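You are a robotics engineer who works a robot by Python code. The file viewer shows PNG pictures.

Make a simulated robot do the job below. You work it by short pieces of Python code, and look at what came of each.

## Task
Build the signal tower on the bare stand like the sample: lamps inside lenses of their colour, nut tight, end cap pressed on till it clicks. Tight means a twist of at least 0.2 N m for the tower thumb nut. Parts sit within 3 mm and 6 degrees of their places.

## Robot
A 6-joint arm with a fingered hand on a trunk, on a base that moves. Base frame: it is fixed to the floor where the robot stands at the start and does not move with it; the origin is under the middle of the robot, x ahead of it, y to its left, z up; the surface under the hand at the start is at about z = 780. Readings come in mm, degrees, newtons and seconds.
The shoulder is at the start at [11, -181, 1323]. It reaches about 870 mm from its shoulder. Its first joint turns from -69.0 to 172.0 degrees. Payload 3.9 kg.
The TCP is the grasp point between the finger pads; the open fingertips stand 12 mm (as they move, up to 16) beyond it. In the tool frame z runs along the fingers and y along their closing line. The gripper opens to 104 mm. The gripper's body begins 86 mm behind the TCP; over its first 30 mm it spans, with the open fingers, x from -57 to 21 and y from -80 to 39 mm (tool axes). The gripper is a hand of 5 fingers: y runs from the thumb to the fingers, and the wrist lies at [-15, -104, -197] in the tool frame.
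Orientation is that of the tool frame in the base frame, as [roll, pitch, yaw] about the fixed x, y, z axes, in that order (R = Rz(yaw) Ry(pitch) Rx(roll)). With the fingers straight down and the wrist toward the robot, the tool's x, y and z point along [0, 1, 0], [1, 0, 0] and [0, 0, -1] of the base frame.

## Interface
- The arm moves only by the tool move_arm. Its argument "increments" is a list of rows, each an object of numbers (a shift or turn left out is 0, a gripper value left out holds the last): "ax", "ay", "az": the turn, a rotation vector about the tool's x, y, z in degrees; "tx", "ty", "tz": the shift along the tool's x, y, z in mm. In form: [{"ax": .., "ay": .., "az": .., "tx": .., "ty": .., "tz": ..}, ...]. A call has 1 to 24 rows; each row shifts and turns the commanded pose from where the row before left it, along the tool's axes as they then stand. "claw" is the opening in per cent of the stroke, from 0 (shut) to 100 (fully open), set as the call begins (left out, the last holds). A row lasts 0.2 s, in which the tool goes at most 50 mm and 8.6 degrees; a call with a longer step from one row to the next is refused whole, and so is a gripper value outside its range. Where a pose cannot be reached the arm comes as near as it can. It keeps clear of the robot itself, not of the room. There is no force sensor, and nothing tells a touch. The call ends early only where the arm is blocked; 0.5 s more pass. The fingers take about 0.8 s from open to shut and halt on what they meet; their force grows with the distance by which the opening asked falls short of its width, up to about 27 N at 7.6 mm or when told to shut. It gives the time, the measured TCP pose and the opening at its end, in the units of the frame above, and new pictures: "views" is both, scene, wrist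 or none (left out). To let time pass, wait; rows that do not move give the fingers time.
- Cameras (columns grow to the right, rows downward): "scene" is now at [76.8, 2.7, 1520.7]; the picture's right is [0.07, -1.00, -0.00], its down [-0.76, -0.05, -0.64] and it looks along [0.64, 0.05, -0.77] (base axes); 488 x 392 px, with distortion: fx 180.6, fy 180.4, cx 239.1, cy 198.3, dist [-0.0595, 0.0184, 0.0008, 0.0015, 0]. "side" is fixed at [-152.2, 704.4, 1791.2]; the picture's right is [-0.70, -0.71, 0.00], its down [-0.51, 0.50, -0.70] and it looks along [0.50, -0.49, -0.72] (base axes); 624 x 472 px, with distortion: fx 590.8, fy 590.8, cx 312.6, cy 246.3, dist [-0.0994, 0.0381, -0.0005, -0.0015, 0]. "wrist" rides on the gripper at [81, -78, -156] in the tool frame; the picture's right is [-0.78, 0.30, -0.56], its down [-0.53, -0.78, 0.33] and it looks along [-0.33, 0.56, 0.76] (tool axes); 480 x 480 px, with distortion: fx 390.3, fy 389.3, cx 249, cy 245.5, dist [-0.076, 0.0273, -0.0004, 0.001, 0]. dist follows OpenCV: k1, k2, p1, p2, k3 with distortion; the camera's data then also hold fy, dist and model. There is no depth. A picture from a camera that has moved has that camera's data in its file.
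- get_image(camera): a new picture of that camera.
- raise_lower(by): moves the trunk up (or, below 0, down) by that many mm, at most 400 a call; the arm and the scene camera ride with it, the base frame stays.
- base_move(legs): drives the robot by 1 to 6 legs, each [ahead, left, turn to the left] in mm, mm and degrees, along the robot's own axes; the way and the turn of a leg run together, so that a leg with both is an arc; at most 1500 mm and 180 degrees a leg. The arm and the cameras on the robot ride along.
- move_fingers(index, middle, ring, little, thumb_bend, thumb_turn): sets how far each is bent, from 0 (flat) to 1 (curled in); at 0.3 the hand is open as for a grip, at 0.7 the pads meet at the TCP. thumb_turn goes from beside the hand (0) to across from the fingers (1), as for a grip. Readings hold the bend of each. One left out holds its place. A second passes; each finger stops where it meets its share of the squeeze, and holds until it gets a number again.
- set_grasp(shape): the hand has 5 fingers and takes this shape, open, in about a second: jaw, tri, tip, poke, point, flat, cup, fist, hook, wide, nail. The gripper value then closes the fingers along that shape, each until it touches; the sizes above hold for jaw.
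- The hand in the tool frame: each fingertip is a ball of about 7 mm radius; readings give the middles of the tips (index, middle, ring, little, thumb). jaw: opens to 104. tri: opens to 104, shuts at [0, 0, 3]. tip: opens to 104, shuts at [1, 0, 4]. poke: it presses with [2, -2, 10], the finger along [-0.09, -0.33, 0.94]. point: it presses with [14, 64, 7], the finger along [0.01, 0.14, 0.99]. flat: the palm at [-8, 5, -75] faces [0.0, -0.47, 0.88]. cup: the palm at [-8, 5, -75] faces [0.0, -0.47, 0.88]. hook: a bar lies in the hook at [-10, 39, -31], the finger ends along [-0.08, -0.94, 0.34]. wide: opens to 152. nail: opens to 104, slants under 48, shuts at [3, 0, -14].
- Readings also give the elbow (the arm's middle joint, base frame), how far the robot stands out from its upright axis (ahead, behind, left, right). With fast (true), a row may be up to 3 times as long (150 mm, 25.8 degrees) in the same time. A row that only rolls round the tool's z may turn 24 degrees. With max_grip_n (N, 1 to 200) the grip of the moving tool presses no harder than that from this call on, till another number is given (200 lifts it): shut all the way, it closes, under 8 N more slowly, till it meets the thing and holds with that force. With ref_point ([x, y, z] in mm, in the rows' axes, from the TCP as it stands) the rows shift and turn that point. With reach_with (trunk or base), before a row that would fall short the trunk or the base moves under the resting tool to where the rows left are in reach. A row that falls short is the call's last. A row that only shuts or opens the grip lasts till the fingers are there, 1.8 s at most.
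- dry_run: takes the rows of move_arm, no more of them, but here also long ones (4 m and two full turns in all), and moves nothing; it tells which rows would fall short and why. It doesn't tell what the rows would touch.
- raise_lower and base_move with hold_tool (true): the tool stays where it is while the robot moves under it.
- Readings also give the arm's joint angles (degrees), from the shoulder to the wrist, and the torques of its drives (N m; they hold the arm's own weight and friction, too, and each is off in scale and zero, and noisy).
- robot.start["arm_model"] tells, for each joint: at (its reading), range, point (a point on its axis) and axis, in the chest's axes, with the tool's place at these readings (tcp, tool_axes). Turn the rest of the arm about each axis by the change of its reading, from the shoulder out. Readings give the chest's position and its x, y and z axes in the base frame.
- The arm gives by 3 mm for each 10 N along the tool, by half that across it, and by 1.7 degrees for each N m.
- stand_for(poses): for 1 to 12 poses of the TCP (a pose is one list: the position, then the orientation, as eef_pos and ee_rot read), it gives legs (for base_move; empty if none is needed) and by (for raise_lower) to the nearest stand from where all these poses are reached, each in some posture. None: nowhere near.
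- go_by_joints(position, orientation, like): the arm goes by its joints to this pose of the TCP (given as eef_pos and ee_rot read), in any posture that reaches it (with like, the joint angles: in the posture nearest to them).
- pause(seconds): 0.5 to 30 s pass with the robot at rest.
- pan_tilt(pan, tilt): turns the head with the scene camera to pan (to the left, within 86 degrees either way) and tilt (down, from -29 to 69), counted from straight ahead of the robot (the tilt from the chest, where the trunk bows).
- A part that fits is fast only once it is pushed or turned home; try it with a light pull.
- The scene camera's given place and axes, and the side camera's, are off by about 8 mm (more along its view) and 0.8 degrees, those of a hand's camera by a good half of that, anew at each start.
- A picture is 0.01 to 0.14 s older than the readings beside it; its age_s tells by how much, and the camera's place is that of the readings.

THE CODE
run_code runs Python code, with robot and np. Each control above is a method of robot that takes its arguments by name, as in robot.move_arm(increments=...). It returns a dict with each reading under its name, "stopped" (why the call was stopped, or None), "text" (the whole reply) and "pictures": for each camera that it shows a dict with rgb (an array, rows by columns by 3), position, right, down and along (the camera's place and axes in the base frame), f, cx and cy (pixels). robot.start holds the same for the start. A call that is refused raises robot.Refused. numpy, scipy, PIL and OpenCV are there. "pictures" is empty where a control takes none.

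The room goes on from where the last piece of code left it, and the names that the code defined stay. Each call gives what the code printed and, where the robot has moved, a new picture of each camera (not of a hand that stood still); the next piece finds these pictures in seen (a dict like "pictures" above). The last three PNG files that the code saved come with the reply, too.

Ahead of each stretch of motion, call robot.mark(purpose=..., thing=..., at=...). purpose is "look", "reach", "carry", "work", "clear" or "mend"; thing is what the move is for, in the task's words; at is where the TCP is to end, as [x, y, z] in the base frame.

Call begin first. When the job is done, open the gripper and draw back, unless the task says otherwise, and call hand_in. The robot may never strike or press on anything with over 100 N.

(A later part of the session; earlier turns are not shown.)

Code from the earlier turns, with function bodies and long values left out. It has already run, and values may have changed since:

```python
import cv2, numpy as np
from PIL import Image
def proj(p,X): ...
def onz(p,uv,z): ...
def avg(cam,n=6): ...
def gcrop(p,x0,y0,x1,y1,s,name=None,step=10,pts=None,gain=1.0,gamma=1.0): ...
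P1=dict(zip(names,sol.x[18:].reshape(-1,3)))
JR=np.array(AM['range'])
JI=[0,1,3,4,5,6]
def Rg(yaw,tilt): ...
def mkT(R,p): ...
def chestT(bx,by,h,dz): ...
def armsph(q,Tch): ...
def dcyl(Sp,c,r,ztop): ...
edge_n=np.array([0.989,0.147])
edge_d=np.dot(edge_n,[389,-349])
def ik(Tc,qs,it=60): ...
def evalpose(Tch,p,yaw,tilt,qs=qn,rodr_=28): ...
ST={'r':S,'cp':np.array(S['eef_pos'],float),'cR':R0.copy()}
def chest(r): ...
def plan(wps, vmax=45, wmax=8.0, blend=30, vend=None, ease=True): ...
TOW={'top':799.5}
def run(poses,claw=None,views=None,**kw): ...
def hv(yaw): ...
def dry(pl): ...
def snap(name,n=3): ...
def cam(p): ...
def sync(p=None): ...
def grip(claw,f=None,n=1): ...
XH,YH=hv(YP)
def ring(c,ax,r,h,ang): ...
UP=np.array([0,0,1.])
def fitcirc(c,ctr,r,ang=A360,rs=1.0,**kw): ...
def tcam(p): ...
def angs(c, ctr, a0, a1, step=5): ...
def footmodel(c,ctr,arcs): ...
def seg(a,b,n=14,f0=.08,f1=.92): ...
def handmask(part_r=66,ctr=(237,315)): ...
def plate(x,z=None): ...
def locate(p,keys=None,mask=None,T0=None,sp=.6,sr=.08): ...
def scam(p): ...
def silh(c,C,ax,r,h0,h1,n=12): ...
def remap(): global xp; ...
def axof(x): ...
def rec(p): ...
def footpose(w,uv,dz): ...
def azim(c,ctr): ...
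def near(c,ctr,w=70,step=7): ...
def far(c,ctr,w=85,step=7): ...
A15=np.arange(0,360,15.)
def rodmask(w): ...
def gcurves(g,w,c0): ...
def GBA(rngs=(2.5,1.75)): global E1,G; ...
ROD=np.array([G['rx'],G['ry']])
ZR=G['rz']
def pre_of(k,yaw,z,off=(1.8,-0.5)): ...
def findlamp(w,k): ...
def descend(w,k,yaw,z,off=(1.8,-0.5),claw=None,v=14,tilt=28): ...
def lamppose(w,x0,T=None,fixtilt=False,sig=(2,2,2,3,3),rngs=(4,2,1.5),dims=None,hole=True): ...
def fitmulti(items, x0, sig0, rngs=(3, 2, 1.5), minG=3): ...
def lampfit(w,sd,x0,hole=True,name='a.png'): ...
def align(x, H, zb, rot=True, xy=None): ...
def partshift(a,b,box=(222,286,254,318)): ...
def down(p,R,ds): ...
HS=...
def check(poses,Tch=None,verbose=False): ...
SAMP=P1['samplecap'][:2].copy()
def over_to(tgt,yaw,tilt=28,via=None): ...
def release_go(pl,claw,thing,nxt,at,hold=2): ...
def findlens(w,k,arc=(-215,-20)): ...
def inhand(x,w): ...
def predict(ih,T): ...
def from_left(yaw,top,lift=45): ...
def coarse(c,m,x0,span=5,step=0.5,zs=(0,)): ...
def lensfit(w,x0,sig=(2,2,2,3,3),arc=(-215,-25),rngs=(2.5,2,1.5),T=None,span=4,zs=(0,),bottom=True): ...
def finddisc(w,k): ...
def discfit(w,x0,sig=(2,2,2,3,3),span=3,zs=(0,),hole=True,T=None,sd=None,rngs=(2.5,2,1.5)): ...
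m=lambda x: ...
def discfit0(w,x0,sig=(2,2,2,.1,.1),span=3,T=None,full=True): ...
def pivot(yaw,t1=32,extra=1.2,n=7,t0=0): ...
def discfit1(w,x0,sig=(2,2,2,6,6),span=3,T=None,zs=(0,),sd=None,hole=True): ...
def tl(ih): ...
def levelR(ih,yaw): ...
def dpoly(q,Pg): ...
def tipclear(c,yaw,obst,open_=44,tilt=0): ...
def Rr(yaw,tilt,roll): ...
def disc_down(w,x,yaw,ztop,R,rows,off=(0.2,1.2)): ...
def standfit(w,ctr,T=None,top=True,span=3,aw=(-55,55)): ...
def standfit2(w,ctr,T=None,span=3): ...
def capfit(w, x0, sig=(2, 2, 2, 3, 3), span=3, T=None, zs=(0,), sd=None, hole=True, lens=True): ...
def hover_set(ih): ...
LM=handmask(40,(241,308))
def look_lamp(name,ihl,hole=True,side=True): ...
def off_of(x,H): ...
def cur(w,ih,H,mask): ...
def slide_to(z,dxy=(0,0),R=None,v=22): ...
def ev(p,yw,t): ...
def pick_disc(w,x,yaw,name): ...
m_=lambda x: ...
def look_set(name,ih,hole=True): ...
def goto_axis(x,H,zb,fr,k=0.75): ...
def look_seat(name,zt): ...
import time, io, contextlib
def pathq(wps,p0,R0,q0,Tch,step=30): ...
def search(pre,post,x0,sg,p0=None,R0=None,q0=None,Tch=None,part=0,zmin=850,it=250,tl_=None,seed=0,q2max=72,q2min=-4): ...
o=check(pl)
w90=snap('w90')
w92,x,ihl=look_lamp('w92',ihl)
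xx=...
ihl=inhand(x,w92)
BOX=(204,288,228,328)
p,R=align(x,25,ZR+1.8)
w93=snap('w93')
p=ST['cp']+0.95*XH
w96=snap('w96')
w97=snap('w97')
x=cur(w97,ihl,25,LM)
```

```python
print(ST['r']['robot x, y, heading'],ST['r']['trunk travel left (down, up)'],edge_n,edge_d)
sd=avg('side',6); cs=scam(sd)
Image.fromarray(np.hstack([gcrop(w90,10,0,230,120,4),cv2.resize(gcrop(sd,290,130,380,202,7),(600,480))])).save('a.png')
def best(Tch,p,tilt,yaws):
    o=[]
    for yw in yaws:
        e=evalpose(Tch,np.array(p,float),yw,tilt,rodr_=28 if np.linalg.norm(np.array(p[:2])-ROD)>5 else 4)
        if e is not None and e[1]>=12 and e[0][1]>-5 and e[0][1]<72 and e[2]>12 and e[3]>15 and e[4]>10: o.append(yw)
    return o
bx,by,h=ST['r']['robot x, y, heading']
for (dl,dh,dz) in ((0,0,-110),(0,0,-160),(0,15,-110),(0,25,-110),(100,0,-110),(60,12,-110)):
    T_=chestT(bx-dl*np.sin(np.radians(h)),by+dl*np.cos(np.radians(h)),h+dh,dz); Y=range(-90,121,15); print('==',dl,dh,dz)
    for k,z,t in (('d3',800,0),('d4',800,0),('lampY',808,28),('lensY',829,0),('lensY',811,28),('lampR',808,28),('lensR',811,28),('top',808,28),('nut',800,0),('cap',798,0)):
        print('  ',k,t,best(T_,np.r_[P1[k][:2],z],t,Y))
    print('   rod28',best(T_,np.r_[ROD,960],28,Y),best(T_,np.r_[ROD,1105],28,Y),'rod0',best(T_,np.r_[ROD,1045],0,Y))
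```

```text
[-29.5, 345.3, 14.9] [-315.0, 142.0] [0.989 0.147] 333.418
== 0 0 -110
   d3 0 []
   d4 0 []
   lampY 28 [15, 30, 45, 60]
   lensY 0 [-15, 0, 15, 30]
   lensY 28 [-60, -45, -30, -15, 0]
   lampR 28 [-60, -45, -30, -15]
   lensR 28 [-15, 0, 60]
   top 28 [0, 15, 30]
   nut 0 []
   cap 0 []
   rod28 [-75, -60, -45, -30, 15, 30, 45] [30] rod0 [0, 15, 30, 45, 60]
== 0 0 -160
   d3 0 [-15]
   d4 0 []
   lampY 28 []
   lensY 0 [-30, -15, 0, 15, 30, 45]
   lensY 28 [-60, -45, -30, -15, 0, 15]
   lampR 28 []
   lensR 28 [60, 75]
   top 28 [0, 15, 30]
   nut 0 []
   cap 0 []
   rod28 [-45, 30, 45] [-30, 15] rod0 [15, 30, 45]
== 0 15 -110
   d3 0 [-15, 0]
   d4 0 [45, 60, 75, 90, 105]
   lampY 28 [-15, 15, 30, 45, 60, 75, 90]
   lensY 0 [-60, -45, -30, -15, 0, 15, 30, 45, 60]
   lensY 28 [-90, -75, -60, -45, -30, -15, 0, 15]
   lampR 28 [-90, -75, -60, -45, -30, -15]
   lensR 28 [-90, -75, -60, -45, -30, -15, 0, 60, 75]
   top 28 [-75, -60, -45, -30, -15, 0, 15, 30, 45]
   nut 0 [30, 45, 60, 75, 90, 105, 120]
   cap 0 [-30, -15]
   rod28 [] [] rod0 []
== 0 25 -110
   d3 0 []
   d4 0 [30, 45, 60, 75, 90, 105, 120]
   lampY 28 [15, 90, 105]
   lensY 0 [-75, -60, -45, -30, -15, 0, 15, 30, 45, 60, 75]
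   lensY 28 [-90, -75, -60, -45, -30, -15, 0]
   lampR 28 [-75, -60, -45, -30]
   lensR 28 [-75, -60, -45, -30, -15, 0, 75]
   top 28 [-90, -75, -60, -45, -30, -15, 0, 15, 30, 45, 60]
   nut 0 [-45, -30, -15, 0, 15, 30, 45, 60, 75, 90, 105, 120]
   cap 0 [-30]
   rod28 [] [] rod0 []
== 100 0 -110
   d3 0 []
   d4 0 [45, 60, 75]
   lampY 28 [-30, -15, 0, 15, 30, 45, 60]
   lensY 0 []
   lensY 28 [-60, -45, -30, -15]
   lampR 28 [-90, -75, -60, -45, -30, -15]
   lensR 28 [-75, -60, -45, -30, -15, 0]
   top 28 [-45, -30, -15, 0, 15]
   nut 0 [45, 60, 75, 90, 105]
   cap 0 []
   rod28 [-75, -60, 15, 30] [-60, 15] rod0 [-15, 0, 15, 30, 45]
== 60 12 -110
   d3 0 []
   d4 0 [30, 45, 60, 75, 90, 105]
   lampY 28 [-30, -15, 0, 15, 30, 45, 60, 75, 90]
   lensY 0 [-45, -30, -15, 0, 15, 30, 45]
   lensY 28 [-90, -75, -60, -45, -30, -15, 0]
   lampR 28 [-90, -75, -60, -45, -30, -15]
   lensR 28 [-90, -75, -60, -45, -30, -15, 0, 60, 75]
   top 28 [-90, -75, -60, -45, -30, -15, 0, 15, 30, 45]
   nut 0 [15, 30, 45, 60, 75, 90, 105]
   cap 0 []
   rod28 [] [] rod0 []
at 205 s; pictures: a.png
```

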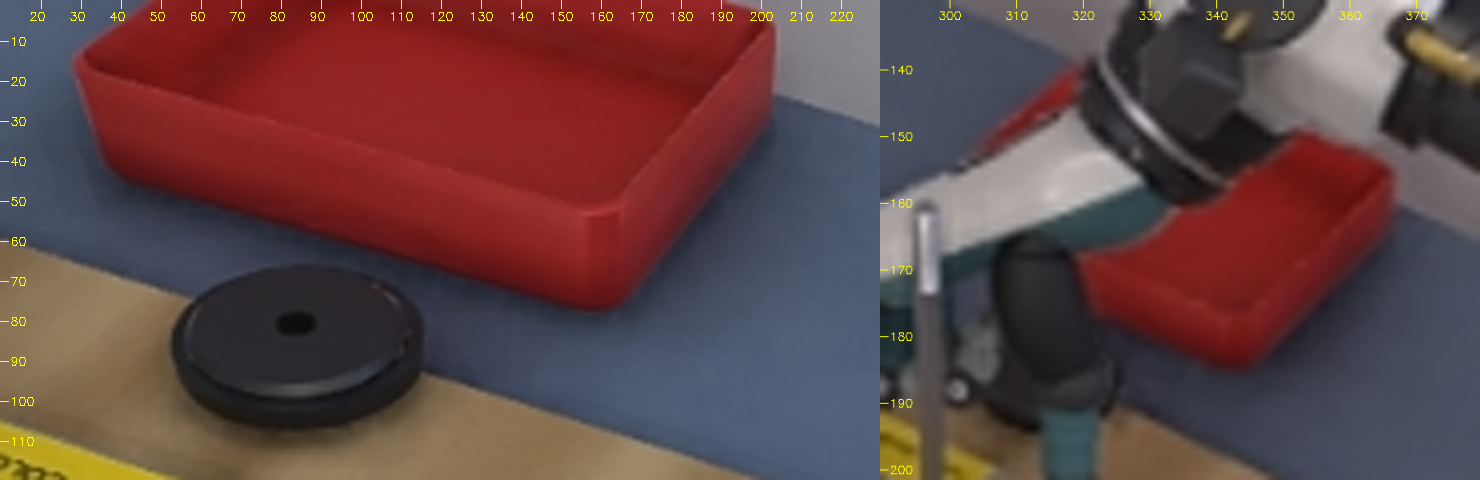

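```python
c=cam(w90); b=onz(c,(160,77),780); print('tray corner',b,[(z,np.round(onz(c,(160,52),z)[:2]-b[:2])) for z in (800,805,810,815)],onz(c,(40,44),780))
print('d3 from w90/w91',onz(cam(w90),(84,80.7),799.35))
yaw=-13; xh,yh=hv(yaw); tgt=np.r_[P1['d3'][:2],814]-0.2*xh-1.2*yh
pre=[(ST['cp']-50*XH+[0,0,4],ST['cR'],25)]; post=[(tgt+[-8,0,26],Rg(yaw,0)),(tgt,Rg(yaw,0),15)]
wp3=search(pre,post,[[610,-70,890,5,12]],[15,15,15,8,5],it=150)
pl3=plan(wp3); check(pl3,verbose=True); dry(pl3)
```

```text
tray corner [ 634.15346876 -189.84343128  780.        ] [(800, array([  7., -11.])), (805, array([ 1., -4.])), (810, array([-4.,  3.])), (815, array([-9., 10.]))] [ 768.342383   -163.29334547  780.        ]
d3 from w90/w91 [ 667.70816771 -120.54433895  799.35      ]
cost 501 pen 0.0 [[579.0, -44.0, 913.0, 18.0, 22.0]]
[544.  52. 927.] (29.99, 25.91, -0.4) [ 22.  58.   0.  87.  89. -77.  -7.] [  0.  38.  29.  11.  46. 993.]
[556.  31. 927.] (29.36, 25.7, -0.4) [ 26.  57.   0.  81.  88. -80. -11.] [  0.  35.  44.  20.  40. 993.]
[566.   4. 924.] (26.45, 24.75, -0.37) [ 28.  57.   0.  76.  87. -80. -13.] [  0.  35.  63.  39.  26. 997.]
[578. -34. 914.] (19.41, 22.21, -0.27) [ 27.  59.   0.  73.  84. -75. -12.] [   0.   40.   92.   76.   25. 1001.]
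[593. -57. 900.] (12.69, 18.25, -0.85) [ 28.  57.   0.  71.  76. -71.  -9.] [  0.  44.  87.  97.  29. 993.]
[610. -72. 885.] (6.29, 13.7, -1.41) [ 30.  53.   0.  69.  64. -69.  -5.] [  0.  46.  76. 110.  34. 980.]
[627. -88. 870.] (-0.14, 9.11, -1.46) [ 33.  49.   0.  65.  52. -67.  -2.] [  0.  48.  63. 107.  48. 968.]
[ 644. -103.  855.] (-6.55, 4.55, -0.99) [ 37.  44.   0.  59.  40. -64.   1.] [  0.  49.  49.  92.  62. 960.]
[ 659. -115.  839.] (-11.34, 1.17, -0.31) [ 41.  41.   0.  51.  31. -59.   2.] [  0.  41.  46.  81.  41. 960.]
[ 666. -119.  826.] (-13.0, 0.0, 0.0) [ 45.  39.   0.  44.  27. -56.   1.] [  0.  34.  48.  71.  31. 964.]
[ 669. -119.  814.] (-13.0, 0.0, 0.0) [ 47.  37.   0.  39.  26. -52.  -1.] [  0.  29.  52.  65.  28. 965.]
rows 11 ikerr 0.0 margin/rod/tower/sample/armz [ 29.  29.  11.  25. 960.] q2 37.0 59.0 dqmax 12.0 qend [ 47.  37.   0.  39.  26. -52.  -1.]
at 205 s; pictures: scene, wrist, side
```

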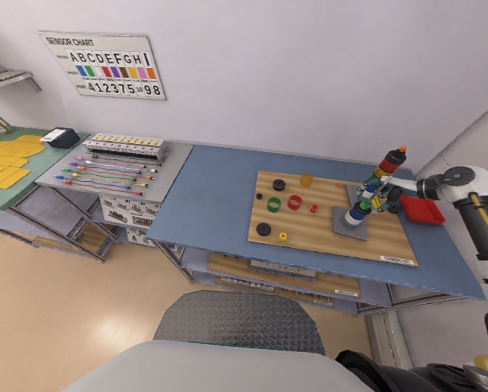

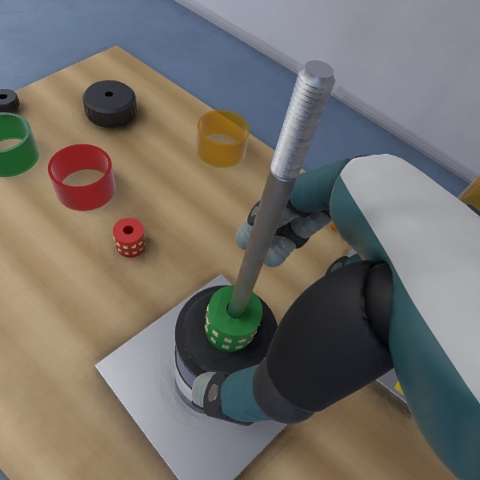

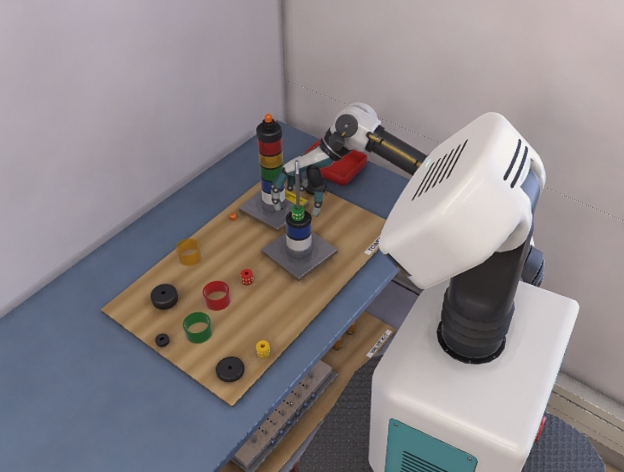

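```python
robot.mark(purpose='reach',thing='black disc',at=[float(tgt[0]),float(tgt[1]),800.5])
run(pl3); w99=snap('w99'); x=discfit0(w99,np.r_[669,-120,799.3,0,0],sig=(2,2,2,2,2),span=5); Image.fromarray(w99['im']).save('a.png')
```

```text
t 208.6 stop None pos [671.8, -117.9, 813.3] ytr (-12.9, 0.1, -0.2) err [ 2.4  1.3 -0.7] w 67.5 q [46.0, 37.6, 0.0, 41.0, 26.2, -53.6, 0.2] ch [-42.8, 338.9, 1210.9]
disc [ 6.7099e+02 -1.1930e+02  7.9948e+02 -3.0000e-02 -6.0000e-02] xh,y,z [ -1.05  -0.16 -14.23] 107 0.1 [0.11 0.14 0.3  0.3  0.22]
at 209 s; pictures: scene, wrist, side, a.png
```

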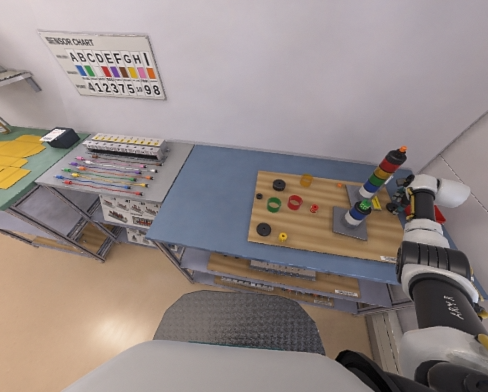

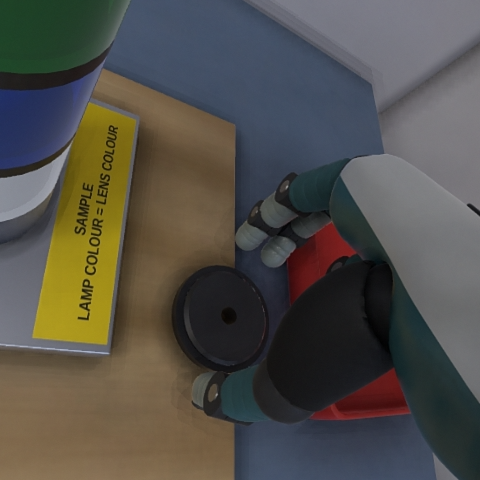

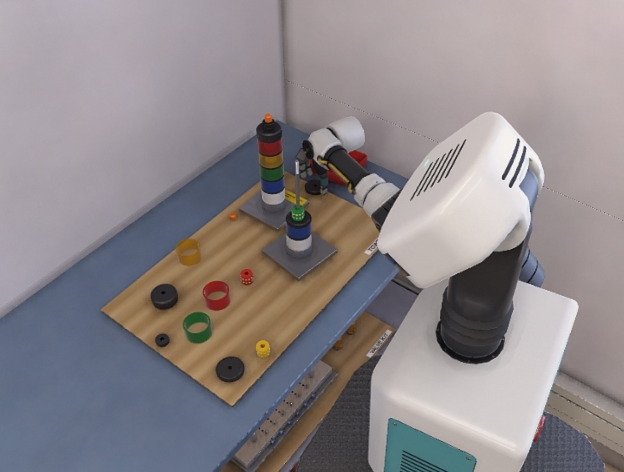

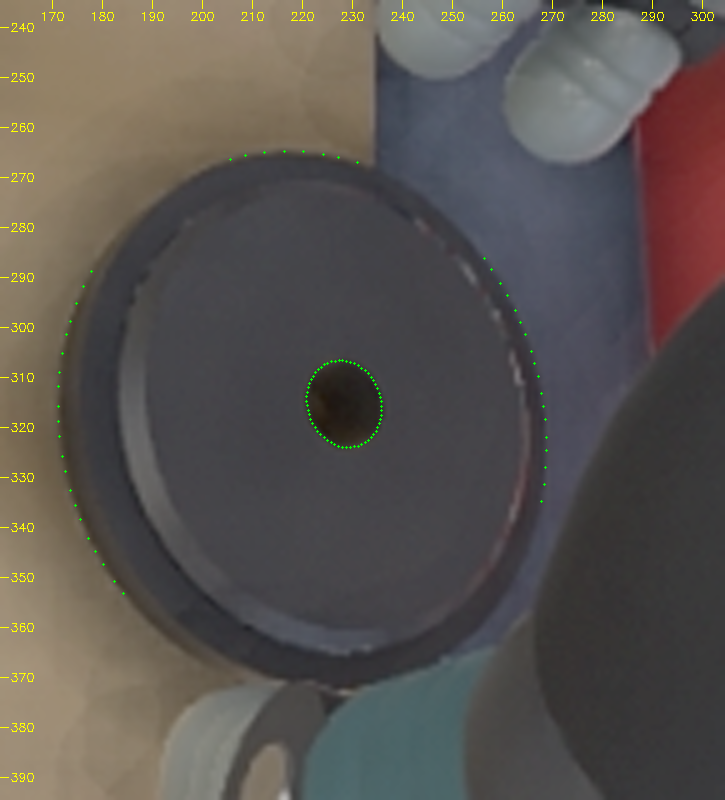

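```python
w100,x=pick_disc(w99,x,yaw,'w100')
ihd=inhand(x,w100); yawL=65; RL=Rg(yawL,0); topL=np.r_[P1['lensG'][:2],820.35+9+11]-RL@ihd[0]; p=ST['cp'].copy(); print(tl(ihd))
```

```text
t 209.5 stop None pos [669.0, -118.0, 802.7] ytr (-12.9, 0.1, -0.3) err [1.2 2.1 1.3] w 67.5 q [46.2, 37.2, 0.0, 39.1, 26.3, -51.8, -0.5] ch [-42.8, 338.9, 1210.9]
[[8.7, 40.1, 4.4], [-9.6, 39.5, 4.8], [-25.7, -6.8, -55.0], [-36.2, -8.4, -62.2], [0.8, -41.0, 3.1]] [14.79, 10.49, -0.19, 5.79, -0.92, 0.73, -0.04]
disc [ 6.6957e+02 -1.2038e+02  7.9927e+02 -6.0000e-02 -1.0000e-02] xh,y,z [-0.9   1.36 -3.8 ] 105 0.11 [0.09 0.11 0.2  0.1  0.1 ]
t 210.0 stop None pos [668.1, -121.6, 799.4] ytr (-12.9, 0.1, -0.3) err [ 0.4 -0.4  0.7] w 67.5 q [46.6, 37.2, 0.0, 37.8, 26.5, -51.1, -1.1] ch [-42.8, 338.9, 1210.9]
[[8.7, 40.1, 4.4], [-9.6, 39.5, 4.8], [-25.7, -6.8, -55.0], [-36.2, -8.4, -62.2], [0.8, -41.0, 3.1]] [13.61, 10.98, 0.02, 6.29, -0.65, 0.75, -0.07]
disc [ 6.6972e+02 -1.2040e+02  7.9883e+02 -7.0000e-02 -2.0000e-02] xh,y,z [ 1.17  1.19 -1.16] 104 0.09 [0.08 0.1  0.19 0.1  0.09]
dz -1.1590319231128206
t 211.7 stop None pos [668.0, -121.8, 799.7] ytr (-12.9, 0.1, -0.2) err [ 0.3 -0.6  1. ] w 49.0 q [46.6, 37.2, 0.0, 37.9, 26.6, -51.1, -1.1] ch [-43.0, 339.0, 1210.9]
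[0.51, 0.53, 0.99, 1.0, 0.51, 1.0] [[8.0, 31.8, 4.4], [-8.7, 30.3, 4.6], [-25.3, -7.2, -61.3], [-36.3, -6.8, -67.0], [0.3, -34.4, 3.1]]
disc [ 6.6769e+02 -1.1994e+02  7.9915e+02 -2.0000e-02  4.5000e-01] xh,y,z [ 1.41 -0.85 -1.14] 103 0.1 [0.11 0.14 0.26 0.33 0.22]
(array([ 1.41, -0.85,  1.15]), array([ 0.51, -0.3 ]))
at 212 s; pictures: scene, wrist, side, a.png
```

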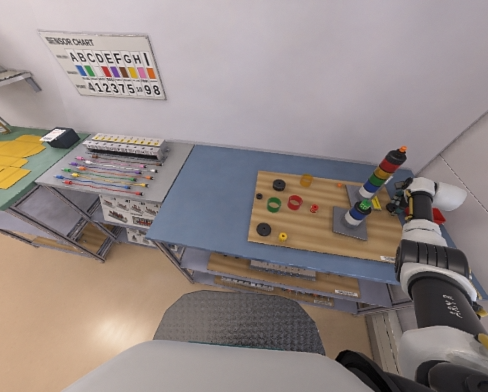

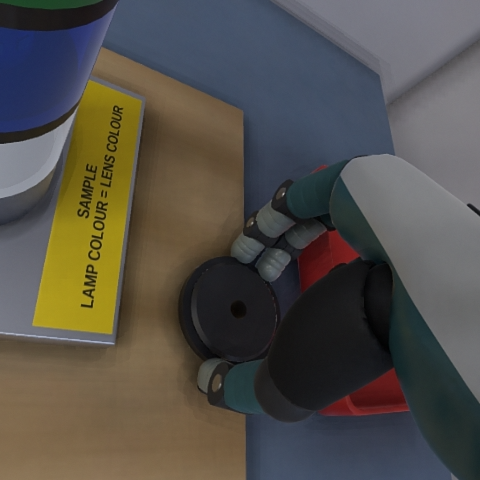

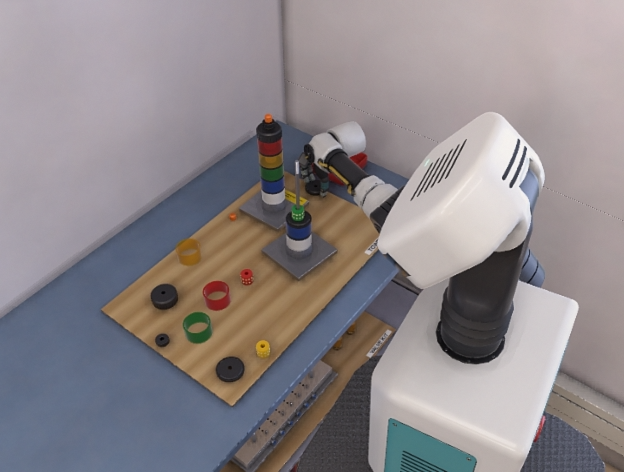

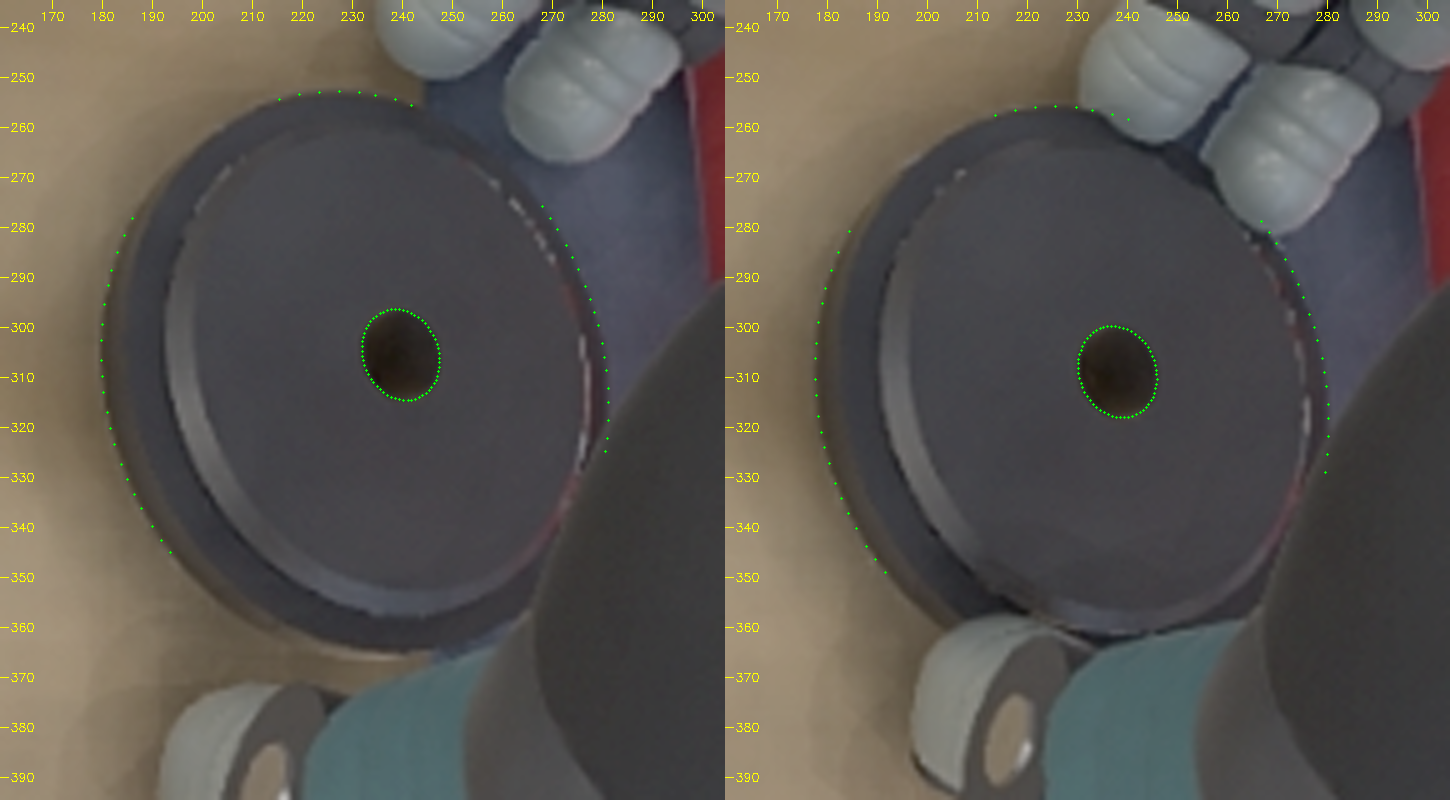

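```python
pre=[(p+[-4,0,42],ST['cR'],14)]; post=[(topL+[-3,-6,6],RL,24),(topL,RL,10)]
wp=search(pre,post,[[520,-40,845,-30,0],[430,40,845,-30,0],[440,220,845,20,0]],[20,20,5,15,0],part=75,zmin=842,it=400,q2min=-7)
pl=plan(wp,vmax=28,wmax=6); check(pl,verbose=True); dry(pl)
```

```text
cost 1187 pen 3.5 [[549.0, -49.0, 842.0, -7.0, 0.0], [427.0, 54.0, 852.0, -17.0, 0.0], [466.0, 191.0, 843.0, 27.0, 0.0]]
[ 667. -121.  811.] (-13.0, 0.0, 0.0) [ 46.  38.   0.  40.  27. -53.  -1.] [  0.  30.  52.  63.  31. 962.]
[ 664. -120.  824.] (-12.93, 0.0, 0.0) [ 44.  39.   0.  45.  27. -56.   2.] [  0.  35.  48.  69.  33. 962.]
[ 656. -116.  835.] (-12.56, 0.0, 0.0) [ 39.  40.   0.  53.  29. -59.   5.] [  0.  43.  39.  71.  40. 953.]
[ 635. -103.  841.] (-11.5, 0.0, 0.0) [ 31.  43.   0.  66.  31. -62.  11.] [  0.  53.  22.  63.  60. 940.]
[612. -88. 841.] (-10.28, 0.0, 0.0) [ 22.  46.   0.  76.  34. -63.  16.] [  0.  52.  19.  52.  58. 935.]
[588. -74. 842.] (-9.06, 0.0, 0.0) [ 14.  49.   0.  85.  35. -63.  22.] [  0.  52.  20.  47.  52. 938.]
[565. -59. 842.] (-7.96, 0.0, 0.0) [  6.  53.   0.  93.  36. -62.  29.] [  0.  51.  20.  47.  54. 949.]
[543. -43. 843.] (-7.96, 0.0, 0.0) [ -1.  57.   0. 100.  36. -61.  36.] [  0.  44.  31.  52.  63. 961.]
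[521. -26. 844.] (-9.27, 0.0, 0.0) [ -7.  60.   0. 107.  33. -60.  46.] [  0.  37.  47.  44.  77. 956.]
[500.  -8. 846.] (-10.99, 0.0, 0.0) [-13.  62.   0. 113.  29. -61.  55.] [  0.  31.  54.  30.  95. 952.]
[479.  10. 848.] (-12.72, 0.0, 0.0) [-18.  65.   0. 118.  25. -63.  63.] [  0.  26.  45.  21. 115. 949.]
[458.  28. 849.] (-14.44, 0.0, 0.0) [-21.  65.   0. 123.  22. -66.  69.] [  0.  21.  34.  10. 137. 949.]
[438.  47. 851.] (-15.49, 0.0, 0.0) [-21.  59.   0. 128.  18. -72.  68.] [  0.  16.  34.  10. 159. 950.]
[432.  71. 851.] (-11.46, 0.0, 0.0) [-16.  49.   0. 130.  15. -77.  57.] [  0.  14.  33.   9. 172. 930.]
[437.  90. 850.] (-5.55, 0.0, 0.0) [-13.  43.   0. 130.  16. -78.  47.] [  0.  14.  32.   8. 173. 903.]
[442. 108. 848.] (0.36, 0.0, 0.0) [ -9.  38.   0. 129.  17. -79.  37.] [  0.  15.  37.  13. 176. 883.]
[448. 126. 847.] (6.27, 0.0, 0.0) [ -6.  34.   0. 128.  19. -80.  28.] [  0.  16.  43.  19. 183. 867.]
[453. 145. 846.] (12.18, 0.0, 0.0) [ -3.  30.   0. 127.  20. -81.  20.] [  0.  17.  47.  23. 185. 855.]
[458. 163. 845.] (18.09, 0.0, 0.0) [ -0.  27.   0. 126.  22. -82.  12.] [  0.  18.  57.  33. 189. 845.]
[464. 182. 844.] (24.0, 0.0, 0.0) [  3.  23.   0. 124.  24. -84.   5.] [  0.  20.  73.  49. 195. 838.]
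[470. 204. 843.] (29.82, 0.0, 0.0) [  6.  19.   0. 122.  25. -86.  -3.] [  0.  22.  90.  66. 205. 831.]
[477. 227. 844.] (35.0, 0.0, 0.0) [ 10.  15.   0. 120.  25. -89.  -9.] [  0.  24.  90.  82. 219. 827.]
[484. 249. 845.] (40.04, 0.0, 0.0) [ 13.  11.   0. 117.  25. -91. -15.] [  0.  24.  87.  95. 226. 826.]
[491. 272. 845.] (45.08, 0.0, 0.0) [ 17.   7.   0. 114.  24. -93. -21.] [  0.  22.  88. 108. 222. 828.]
[498. 295. 846.] (50.12, 0.0, 0.0) [ 20.   4.   0. 110.  24. -95. -27.] [  0.  20.  92. 111. 220. 833.]
[505. 317. 846.] (55.16, 0.0, 0.0) [ 23.   1.   0. 107.  24. -96. -32.] [  0.  19. 100. 117. 220. 839.]
[512. 340. 847.] (60.14, 0.0, 0.0) [ 26.  -2.   0. 102.  24. -97. -36.] [  0.  18. 112. 126. 223. 847.]
[518. 360. 846.] (64.32, 0.0, 0.0) [ 29.  -4.   0.  98.  24. -97. -40.] [  0.  18. 126. 136. 227. 855.]
[522. 367. 841.] (65.0, 0.0, 0.0) [ 29.  -5.   0.  96.  23. -96. -41.] [  0.  18. 132. 138. 230. 857.]
rows 29 ikerr 0.0 margin/rod/tower/sample/armz [ 14.  19.   8.  31. 826.] q2 -5.0 65.0 dqmax 13.0 qend [ 29.  -5.   0.  96.  23. -96. -41.]
at 212 s; pictures: scene, wrist, side
```

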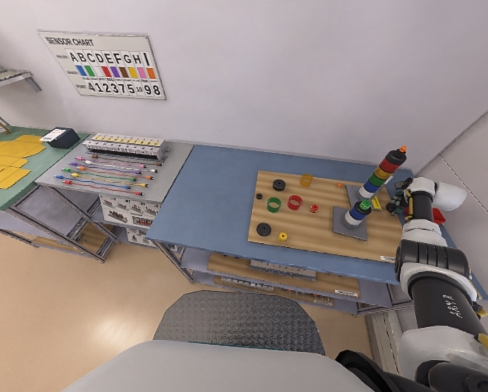

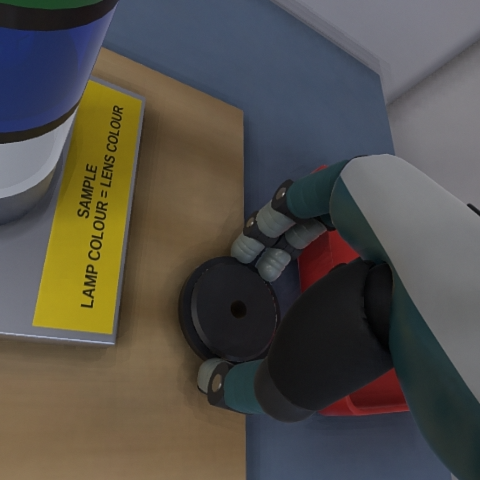

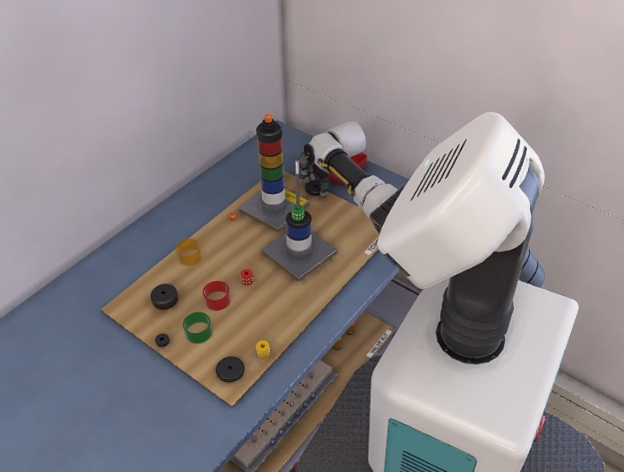

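```python
robot.mark(purpose='carry',thing='black disc onto the green lens',at=[float(topL[0]),float(topL[1]),829.5])
R=ST['cR']; run([(p+[0,0,2],R),(p+[0,0,7],R),(p+[-1,0,17],R),(p+[-4,1,28],R),(p+[-8,3,34],R)])
w101=snap('w101'); xd=discfit0(w101,predict(ihd,w101['T']),sig=(2,2,2,2,2)); ihd2=inhand(xd,w101); print(tl(ihd2))
assert np.abs(tl(ihd2)[1]).max()<5
wp=[([600,-92,845],Rg(-9,0)),([535,-58,845],Rg(-9,0)),([415,50,850],Rg(-16,0)),([458,191,845],Rg(27,0))]+post
pl=plan(wp,vmax=32,wmax=6.5); o=check(pl); print(o[:,1:5].round().T); dry(pl)
assert len(pl)<=25 and o[:,1].min()>9 and o[:,2].min()>22 and o[:,3].min()>12
if len(pl)==25: pl=pl[:-2]+pl[-1:]
run(pl); w102=snap('w102'); xd=discfit0(w102,predict(ihd2,w102['T']),sig=(2,2,2,2,2)); xl=standfit2(w102,P1['lensG']); print(tl(inhand(xd,w102)))
gcrop(w102,150,235,305,405,6,'a.png',pts=np.vstack([w102['sp']]),gamma=.7)
```

```text
t 213.2 stop None pos [660.9, -118.8, 835.6] ytr (-12.9, 0.0, -0.2) err [ 1.2 -0.6  2.9] w 48.8 q [40.3, 40.0, 0.0, 52.3, 27.8, -59.2, 5.0] ch [-43.2, 338.7, 1210.9]
disc [ 6.5989e+02 -1.1676e+02  8.3362e+02  1.4000e-01  1.9400e+00] xh,y,z [ 1.35 -0.75 -1.59] 98 0.16 [0.12 0.14 0.28 0.36 0.24]
(array([ 1.35, -0.75,  1.59]), array([ 1.94, -0.51]))
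rows 25 ikerr 23.2 margin/rod/tower/sample/armz [-70.  21.   8.  51. 939.] q2 40.0 178.0 dqmax 24.0 qend [ -64.  178.    0.   79. -106.  -29.  242.]
[[ 49.  52.  53.  51.  42.  35.  29.  23.  17.  13.  13.  15.  17.  15.
   13.  12.  11.   5. -19. -37. -48. -57. -64. -69. -70.]
 [ 31.  25.  32.  30.  41.  58.  61.  32.  33.  46.  43.  42.  53.  53.
   62.  78.  95.  51.  21.  45.  83. 117. 136. 143. 148.]
 [ 65.  58.  54.  54.  59.  55.  37.   8.   9.  22.  19.  18.  29.  29.
   38.  54.  72.  79.  87. 110. 130. 141. 144. 148. 150.]
 [ 51.  67.  62.  67.  78.  92. 110. 134. 160. 179. 183. 184. 189. 193.
  196. 202. 212. 189. 160. 161. 178. 201. 226. 246. 251.]]
would fall short: row 4, 5, 6 (row 4: the arm can't take that pose from this posture; short by 41.0 mm and 2.0 degrees; another posture of the arm reaches the last pose; with reach_with the robot looks for a place from which the rows are in reach)
fingertips at the last pose, as now bent (base frame): [[529.0, 399.0, 838.0], [544.0, 390.0, 838.0], [544.0, 352.0, 906.0], [554.0, 346.0, 911.0], [508.0, 335.0, 839.0]]
Traceback (most recent call last):
  File "code120", line 6, in <module>
    pl=plan(wp,vmax=32,wmax=6.5); o=check(pl); print(o[:,1:5].round().T); dry(pl)
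                                                                          ~~~^^^^
  File "code18", line 6, in dry
    if not t.startswith('every'): print(t); raise RuntimeError('dry run')
                                            ^^^^^^^^^^^^^^^^^^^^^^^^^^^^^
RuntimeError: dry run
at 213 s; pictures: scene, wrist, side
```

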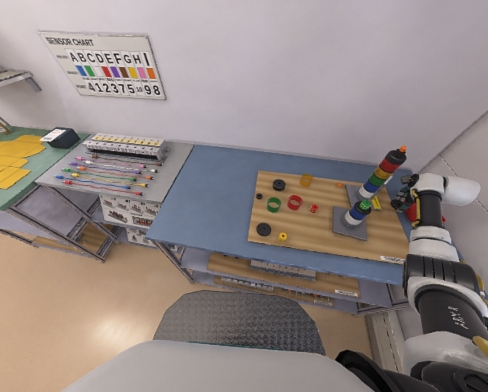

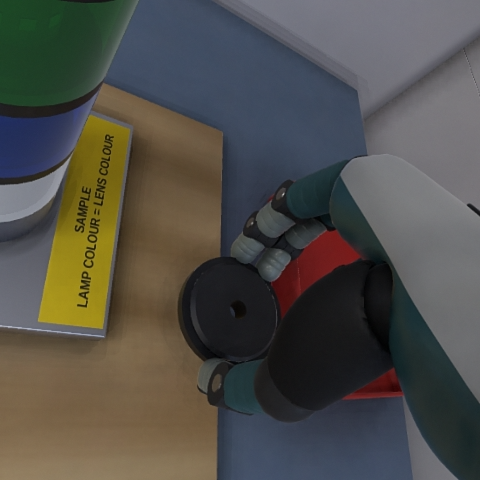

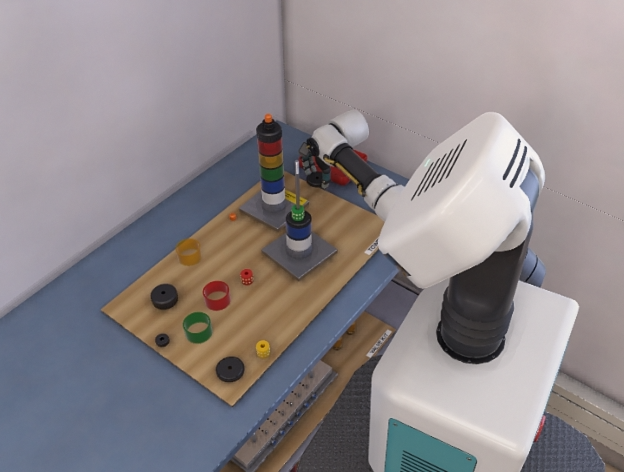

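```python
HS0=HS.copy()
def sethand(tip=46,part=0):
    global HS
    H=HS0.copy(); d=46-tip; f=(np.abs(H[:,0])<10)&(H[:,2]>-76)&(H[:,3]<16); w_=np.clip((H[:,2]+85)/89,0,1)
    H[f,1]-=np.sign(H[f,1])*d*w_[f]
    HS=np.vstack([H,[[0,0,5,part]]]) if part else H
sethand(33,28)
wp=search([],post,[[545,-55,842,-12,0],[430,45,842,-24,0],[462,191,843,22,0]],[15,15,3,10,0],part=75,zmin=840,it=400,q2min=-7,q2max=62,seed=1)
pl=plan(wp,vmax=32,wmax=6.5); o=check(pl,verbose=True); dry(pl)
```

```text
cost 1036 pen 0.2 [[538.0, -53.0, 840.0, -13.0, 0.0], [442.0, 53.0, 847.0, -13.0, 0.0], [447.0, 183.0, 850.0, 19.0, 0.0]]
[ 646. -111.  834.] (-13.0, 0.0, 0.0) [ 35.  41.   0.  59.  29. -60.   9.] [  0.  49.  29.  61.  48. 944.]
[619. -96. 835.] (-13.0, 0.0, 0.0) [ 25.  44.   0.  72.  31. -63.  17.] [  0.  52.  17.  50.  66. 933.]
[592. -82. 837.] (-13.0, 0.0, 0.0) [ 16.  48.   0.  83.  32. -64.  25.] [  0.  51.  23.  43.  62. 933.]
[565. -67. 838.] (-13.0, 0.0, 0.0) [  7.  52.   0.  92.  33. -63.  33.] [  0.  52.  17.  43.  67. 944.]
[539. -51. 840.] (-13.0, 0.0, 0.0) [ -1.  56.   0. 100.  32. -62.  42.] [  0.  44.  27.  48.  78. 954.]
[517. -30. 842.] (-13.0, 0.0, 0.0) [ -8.  59.   0. 107.  30. -62.  50.] [  0.  37.  45.  43.  90. 950.]
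[496.  -7. 843.] (-13.0, 0.0, 0.0) [-13.  61.   0. 113.  27. -63.  56.] [  0.  31.  52.  28. 106. 948.]
[476.  16. 845.] (-13.0, 0.0, 0.0) [-16.  61.   0. 119.  24. -65.  61.] [  0.  25.  40.  16. 126. 947.]
[456.  39. 846.] (-12.8, 0.0, 0.0) [-18.  58.   0. 124.  20. -69.  62.] [  0.  20.  28.   4. 148. 948.]
[444.  67. 847.] (-9.36, 0.0, 0.0) [-15.  50.   0. 127.  17. -74.  54.] [  0.  17.  28.   4. 167. 932.]
[444.  93. 848.] (-3.13, 0.0, 0.0) [-11.  42.   0. 128.  17. -77.  43.] [  0.  16.  34.  10. 175. 898.]
[445. 118. 849.] (3.1, 0.0, 0.0) [ -7.  36.   0. 129.  18. -80.  32.] [  0.  15.  46.  22. 186. 872.]
[445. 144. 849.] (9.34, 0.0, 0.0) [ -4.  30.   0. 129.  18. -82.  23.] [  0.  15.  53.  29. 192. 852.]
[447. 169. 850.] (15.57, 0.0, 0.0) [ -1.  24.   0. 128.  18. -85.  14.] [  0.  16.  68.  44. 202. 837.]
[452. 193. 850.] (21.52, 0.0, 0.0) [  3.  19.   0. 127.  19. -87.   5.] [  0.  17.  87.  63. 211. 828.]
[460. 214. 850.] (27.07, 0.0, 0.0) [  6.  15.   0. 125.  19. -89.  -2.] [  0.  19. 104.  81. 219. 823.]
[468. 236. 849.] (32.58, 0.0, 0.0) [ 10.  11.   0. 122.  20. -91.  -8.] [  0.  22. 106.  96. 230. 822.]
[477. 257. 849.] (38.09, 0.0, 0.0) [ 13.   8.   0. 119.  21. -93. -15.] [  0.  22. 101. 107. 240. 823.]
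[485. 278. 849.] (43.6, 0.0, 0.0) [ 16.   5.   0. 115.  21. -94. -21.] [  0.  21.  99. 119. 233. 827.]
[494. 300. 848.] (49.11, 0.0, 0.0) [ 19.   2.   0. 111.  22. -95. -26.] [  0.  20. 100. 119. 229. 832.]
[502. 321. 848.] (54.63, 0.0, 0.0) [ 23.  -0.   0. 107.  23. -96. -31.] [  0.  19. 106. 122. 226. 839.]
[511. 342. 848.] (60.08, 0.0, 0.0) [ 26.  -2.   0. 102.  23. -97. -36.] [  0.  18. 115. 129. 225. 847.]
[518. 360. 846.] (64.32, 0.0, 0.0) [ 29.  -4.   0.  98.  23. -97. -40.] [  0.  18. 126. 136. 227. 855.]
[522. 367. 841.] (65.0, 0.0, 0.0) [ 29.  -5.   0.  96.  23. -96. -41.] [  0.  18. 132. 138. 230. 857.]
rows 24 ikerr 0.0 margin/rod/tower/sample/armz [ 15.  17.   4.  48. 822.] q2 -5.0 61.0 dqmax 13.0 qend [ 29.  -5.   0.  96.  23. -96. -41.]
at 213 s; pictures: scene, wrist, side
```

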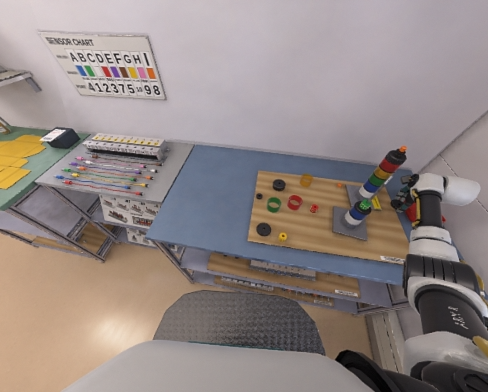

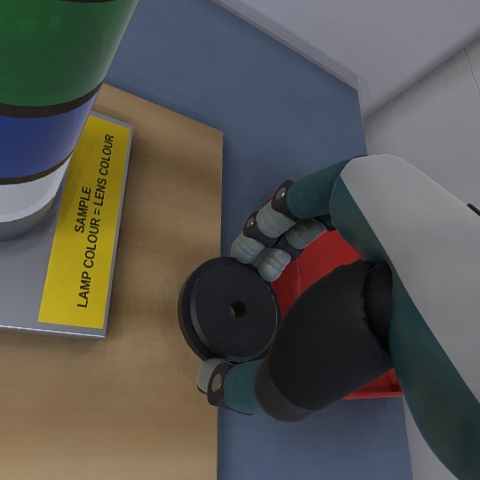

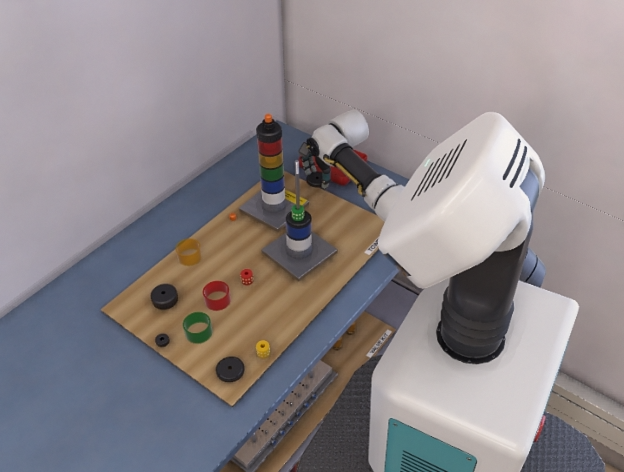

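```python
def evalplan(pl,Tch=None,q0=None):
    Tch=chest(ST['r']) if Tch is None else Tch; q=np.array(ST['r']['joint angles'] if q0 is None else q0,float); Ti=np.linalg.inv(Tch); out=[]; Q=[q]
    for p,R in pl:
        q,e=ik(Ti@mkT(R,p),q,8); A,H=armsph(q,Tch); AH=np.vstack([A,H]); Q.append(q)
        mar=min((q-JR[:,0])[[0,1,4,5,6]].min(),(JR[:,1]-q)[JI].min(),q[3]-10)
        out.append([e,mar,dcyl(AH,ROD,4,1056),dcyl(AH,ROD,28,TOW['top']),dcyl(AH,SAMP,29,1062),(A[:,2]-A[:,3]).min(),q[1],p[2]])
    return np.array(out),np.array(Q)
def search2(pre,post,x0,sg,lim=(10,26,20,24),zmin=850,it=250,seed=0,q2max=70,q2min=-6,skip=(0,0),tmax=35,**kw):
    rng=np.random.default_rng(seed); mk=lambda X:pre+[(v[:3],Rg(v[3],v[4])) for v in X]+post; t0=time.time()
    def cost(X):
        pl=plan(mk(X),**kw); o,Q=evalplan(pl); h=lambda v:np.clip(v,0,None).max(); oo=o[skip[0]:len(o)-skip[1]]
        pen=h(o[:,0]-.5)+h(lim[0]-o[:,1])+h(lim[1]-oo[:,2])+h(lim[2]-oo[:,3])+h(lim[3]-o[:,4])+h(o[:,6]-q2max)+h(q2min-o[:,6])+h(np.abs(np.diff(Q,axis=0)).max()-17)+h(zmin-X[:,2])
        L=np.linalg.norm(np.diff([ST['cp']]+[a[0] for a in pl],axis=0),axis=1).sum()
        return L+30*pen+.6*np.abs(np.diff(Q,axis=0)).sum(),pen
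    X=np.array(x0,float); c,pen=cost(X); s=1
    for k in range(it):
        Y=X+rng.normal(size=X.shape)*np.array(sg)*s*(rng.random(X.shape)<.4); c2,p2=cost(Y)
        if c2<c: X,c,pen=Y,c2,p2; s=min(1.5,s*1.3)
        else: s=max(.2,s*.96)
        if time.time()-t0>tmax: break
    print('cost',round(c),'pen',round(pen,1),k,X.round().tolist()); return mk(X.round())
wp=search2([],post,[[600,-92,840,0,0],[520,-55,840,-15,0],[425,25,840,-32,0],[420,110,845,-12,0],[462,220,845,28,0]],[10,10,2,6,0],zmin=838,it=500,vmax=32,wmax=6.5)
pl=plan(wp,vmax=32,wmax=6.5); o=check(pl,verbose=True); dry(pl)
```

```text
cost 960 pen 0.0 287 [[610.0, -103.0, 841.0, -5.0, 0.0], [526.0, -43.0, 840.0, -14.0, 0.0], [434.0, 47.0, 842.0, -30.0, 0.0], [422.0, 125.0, 846.0, -8.0, 0.0], [469.0, 255.0, 848.0, 35.0, 0.0]]
[ 644. -114.  835.] (-10.55, 0.0, 0.0) [ 35.  42.   0.  59.  32. -60.   5.] [  0.  49.  36.  69.  55. 947.]
[ 616. -103.  839.] (-7.1, 0.0, 0.0) [ 24.  47.   0.  72.  38. -62.   9.] [  0.  53.  34.  60.  69. 943.]
[589. -88. 841.] (-7.26, 0.0, 0.0) [ 15.  51.   0.  83.  39. -61.  18.] [  0.  54.  36.  52.  65. 946.]
[564. -70. 840.] (-9.89, 0.0, 0.0) [  6.  54.   0.  92.  36. -61.  30.] [  0.  52.  26.  48.  68. 953.]
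[539. -52. 840.] (-12.63, 0.0, 0.0) [ -2.  57.   0. 100.  33. -61.  42.] [  0.  44.  29.  48.  78. 954.]
[516. -33. 840.] (-15.88, 0.0, 0.0) [ -8.  58.   0. 107.  28. -63.  52.] [  0.  37.  42.  46.  93. 947.]
[494. -11. 841.] (-19.63, 0.0, 0.0) [-11.  57.   0. 113.  23. -68.  60.] [  0.  31.  57.  33. 110. 944.]
[472.  10. 841.] (-23.46, 0.0, 0.0) [-12.  53.   0. 119.  18. -75.  64.] [  0.  25.  53.  29. 131. 942.]
[450.  32. 842.] (-27.1, 0.0, 0.0) [-11.  46.   0. 123.  11. -83.  64.] [  0.  21.  47.  23. 154. 911.]
[434.  58. 843.] (-26.31, 0.0, 0.0) [-10.  37.   0. 127.   5. -88.  59.] [  0.  17.  44.  20. 173. 879.]
[429.  82. 844.] (-20.16, 0.0, 0.0) [ -9.  33.   0. 129.   4. -88.  51.] [  0.  15.  44.  20. 184. 862.]
[425. 104. 845.] (-13.9, 0.0, 0.0) [ -8.  28.   0. 130.   4. -87.  43.] [  0.  14.  55.  31. 196. 849.]
[425. 125. 846.] (-7.65, 0.0, 0.0) [ -7.  24.   0. 131.   4. -87.  35.] [  0.  13.  64.  40. 205. 838.]
[429. 145. 846.] (-1.39, 0.0, 0.0) [ -4.  21.   0. 130.   5. -87.  27.] [  0.  14.  71.  47. 211. 830.]
[436. 164. 847.] (4.86, 0.0, 0.0) [ -2.  18.   0. 129.   7. -88.  19.] [  0.  15.  73.  49. 211. 824.]
[443. 183. 847.] (11.12, 0.0, 0.0) [  1.  15.   0. 128.   9. -88.  12.] [  0.  16.  81.  57. 214. 820.]
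[450. 202. 847.] (17.37, 0.0, 0.0) [  3.  13.   0. 127.  12. -89.   5.] [  0.  17.  95.  71. 218. 818.]
[457. 221. 847.] (23.63, 0.0, 0.0) [  6.  10.   0. 125.  14. -90.  -1.] [  0.  19. 111.  87. 225. 818.]
[463. 240. 848.] (29.88, 0.0, 0.0) [  9.   8.   0. 122.  16. -91.  -8.] [  0.  22. 117. 102. 236. 818.]
[471. 260. 848.] (36.14, 0.0, 0.0) [ 12.   6.   0. 120.  18. -93. -14.] [  0.  22. 111. 113. 248. 821.]
[481. 281. 848.] (42.21, 0.0, 0.0) [ 15.   3.   0. 116.  19. -94. -20.] [  0.  21. 106. 124. 241. 825.]
[491. 301. 848.] (48.12, 0.0, 0.0) [ 19.   1.   0. 112.  21. -95. -26.] [  0.  20. 105. 122. 234. 830.]
[500. 322. 848.] (54.03, 0.0, 0.0) [ 22.  -1.   0. 108.  22. -96. -31.] [  0.  19. 109. 124. 229. 838.]
[510. 343. 847.] (59.9, 0.0, 0.0) [ 26.  -3.   0. 103.  23. -97. -36.] [  0.  18. 117. 130. 227. 847.]
[518. 360. 846.] (64.27, 0.0, 0.0) [ 29.  -4.   0.  98.  23. -97. -40.] [  0.  18. 127. 136. 227. 855.]
[522. 367. 841.] (65.0, 0.0, 0.0) [ 29.  -5.   0.  96.  23. -96. -41.] [  0.  18. 132. 138. 230. 857.]
rows 26 ikerr 0.0 margin/rod/tower/sample/armz [ 13.  26.  20.  55. 818.] q2 -5.0 58.0 dqmax 13.0 qend [ 29.  -5.   0.  96.  23. -96. -41.]
at 213 s; pictures: scene, wrist, side
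```

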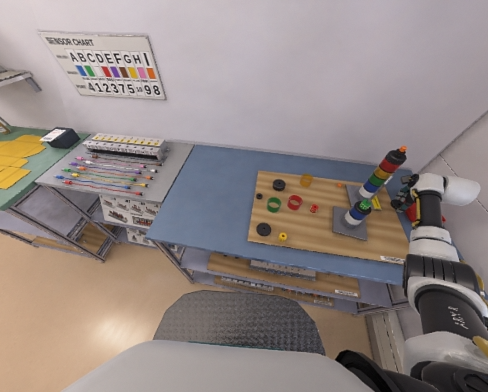

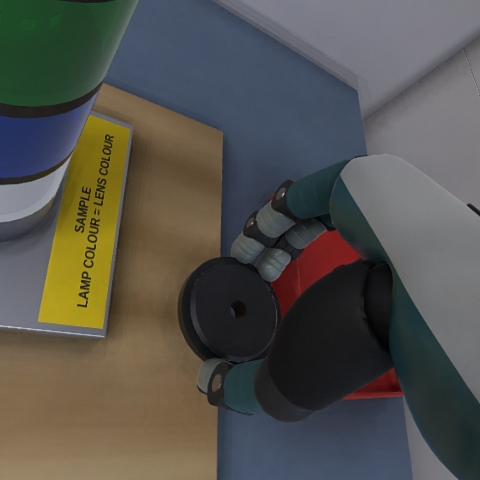

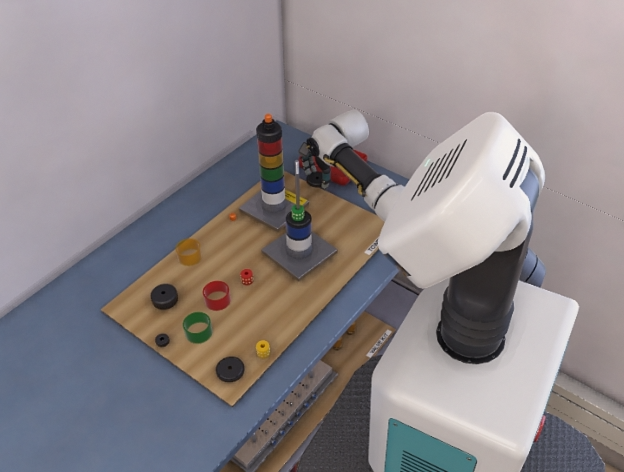

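```python
pl=plan(wp,vmax=33,wmax=7.3); check(pl); dry(pl); assert len(pl)<=24
run(pl); w102=snap('w102'); xd=discfit0(w102,predict(ihd2,w102['T']),sig=(2,2,2,2,2)); xl=standfit2(w102,P1['lensG']); print(tl(inhand(xd,w102)))
gcrop(w102,150,235,305,405,6,'a.png',pts=np.vstack([w102['sp']]),gamma=.7)
```

```text
rows 24 ikerr 0.0 margin/rod/tower/sample/armz [ 13.  25.  19.  56. 818.] q2 -5.0 58.0 dqmax 14.0 qend [ 29.  -5.   0.  96.  23. -96. -41.]
t 219.2 stop None pos [523.1, 367.5, 841.2] ytr (64.9, -0.0, -0.2) err [ 1.6  0.2 -0.3] w 0.0 q [29.7, -5.0, 0.0, 95.7, 22.4, -96.2, -41.3] ch [-44.4, 340.5, 1210.7]
disc [520.08 364.21 836.54  -5.54  -0.88] xh,y,z [ 1.42 -4.32 -4.47] 54 0.21 [0.33 0.13 0.53 0.39 0.62]
lens at [519.23 367.49 819.28] [-0.67  0.36 -0.97] 66 0.07 [0.18 0.08 0.45]
(array([ 1.41, -4.31,  4.48]), array([ 4.69, -3.35]))
at 219 s; pictures: scene, wrist, side, a.png
```

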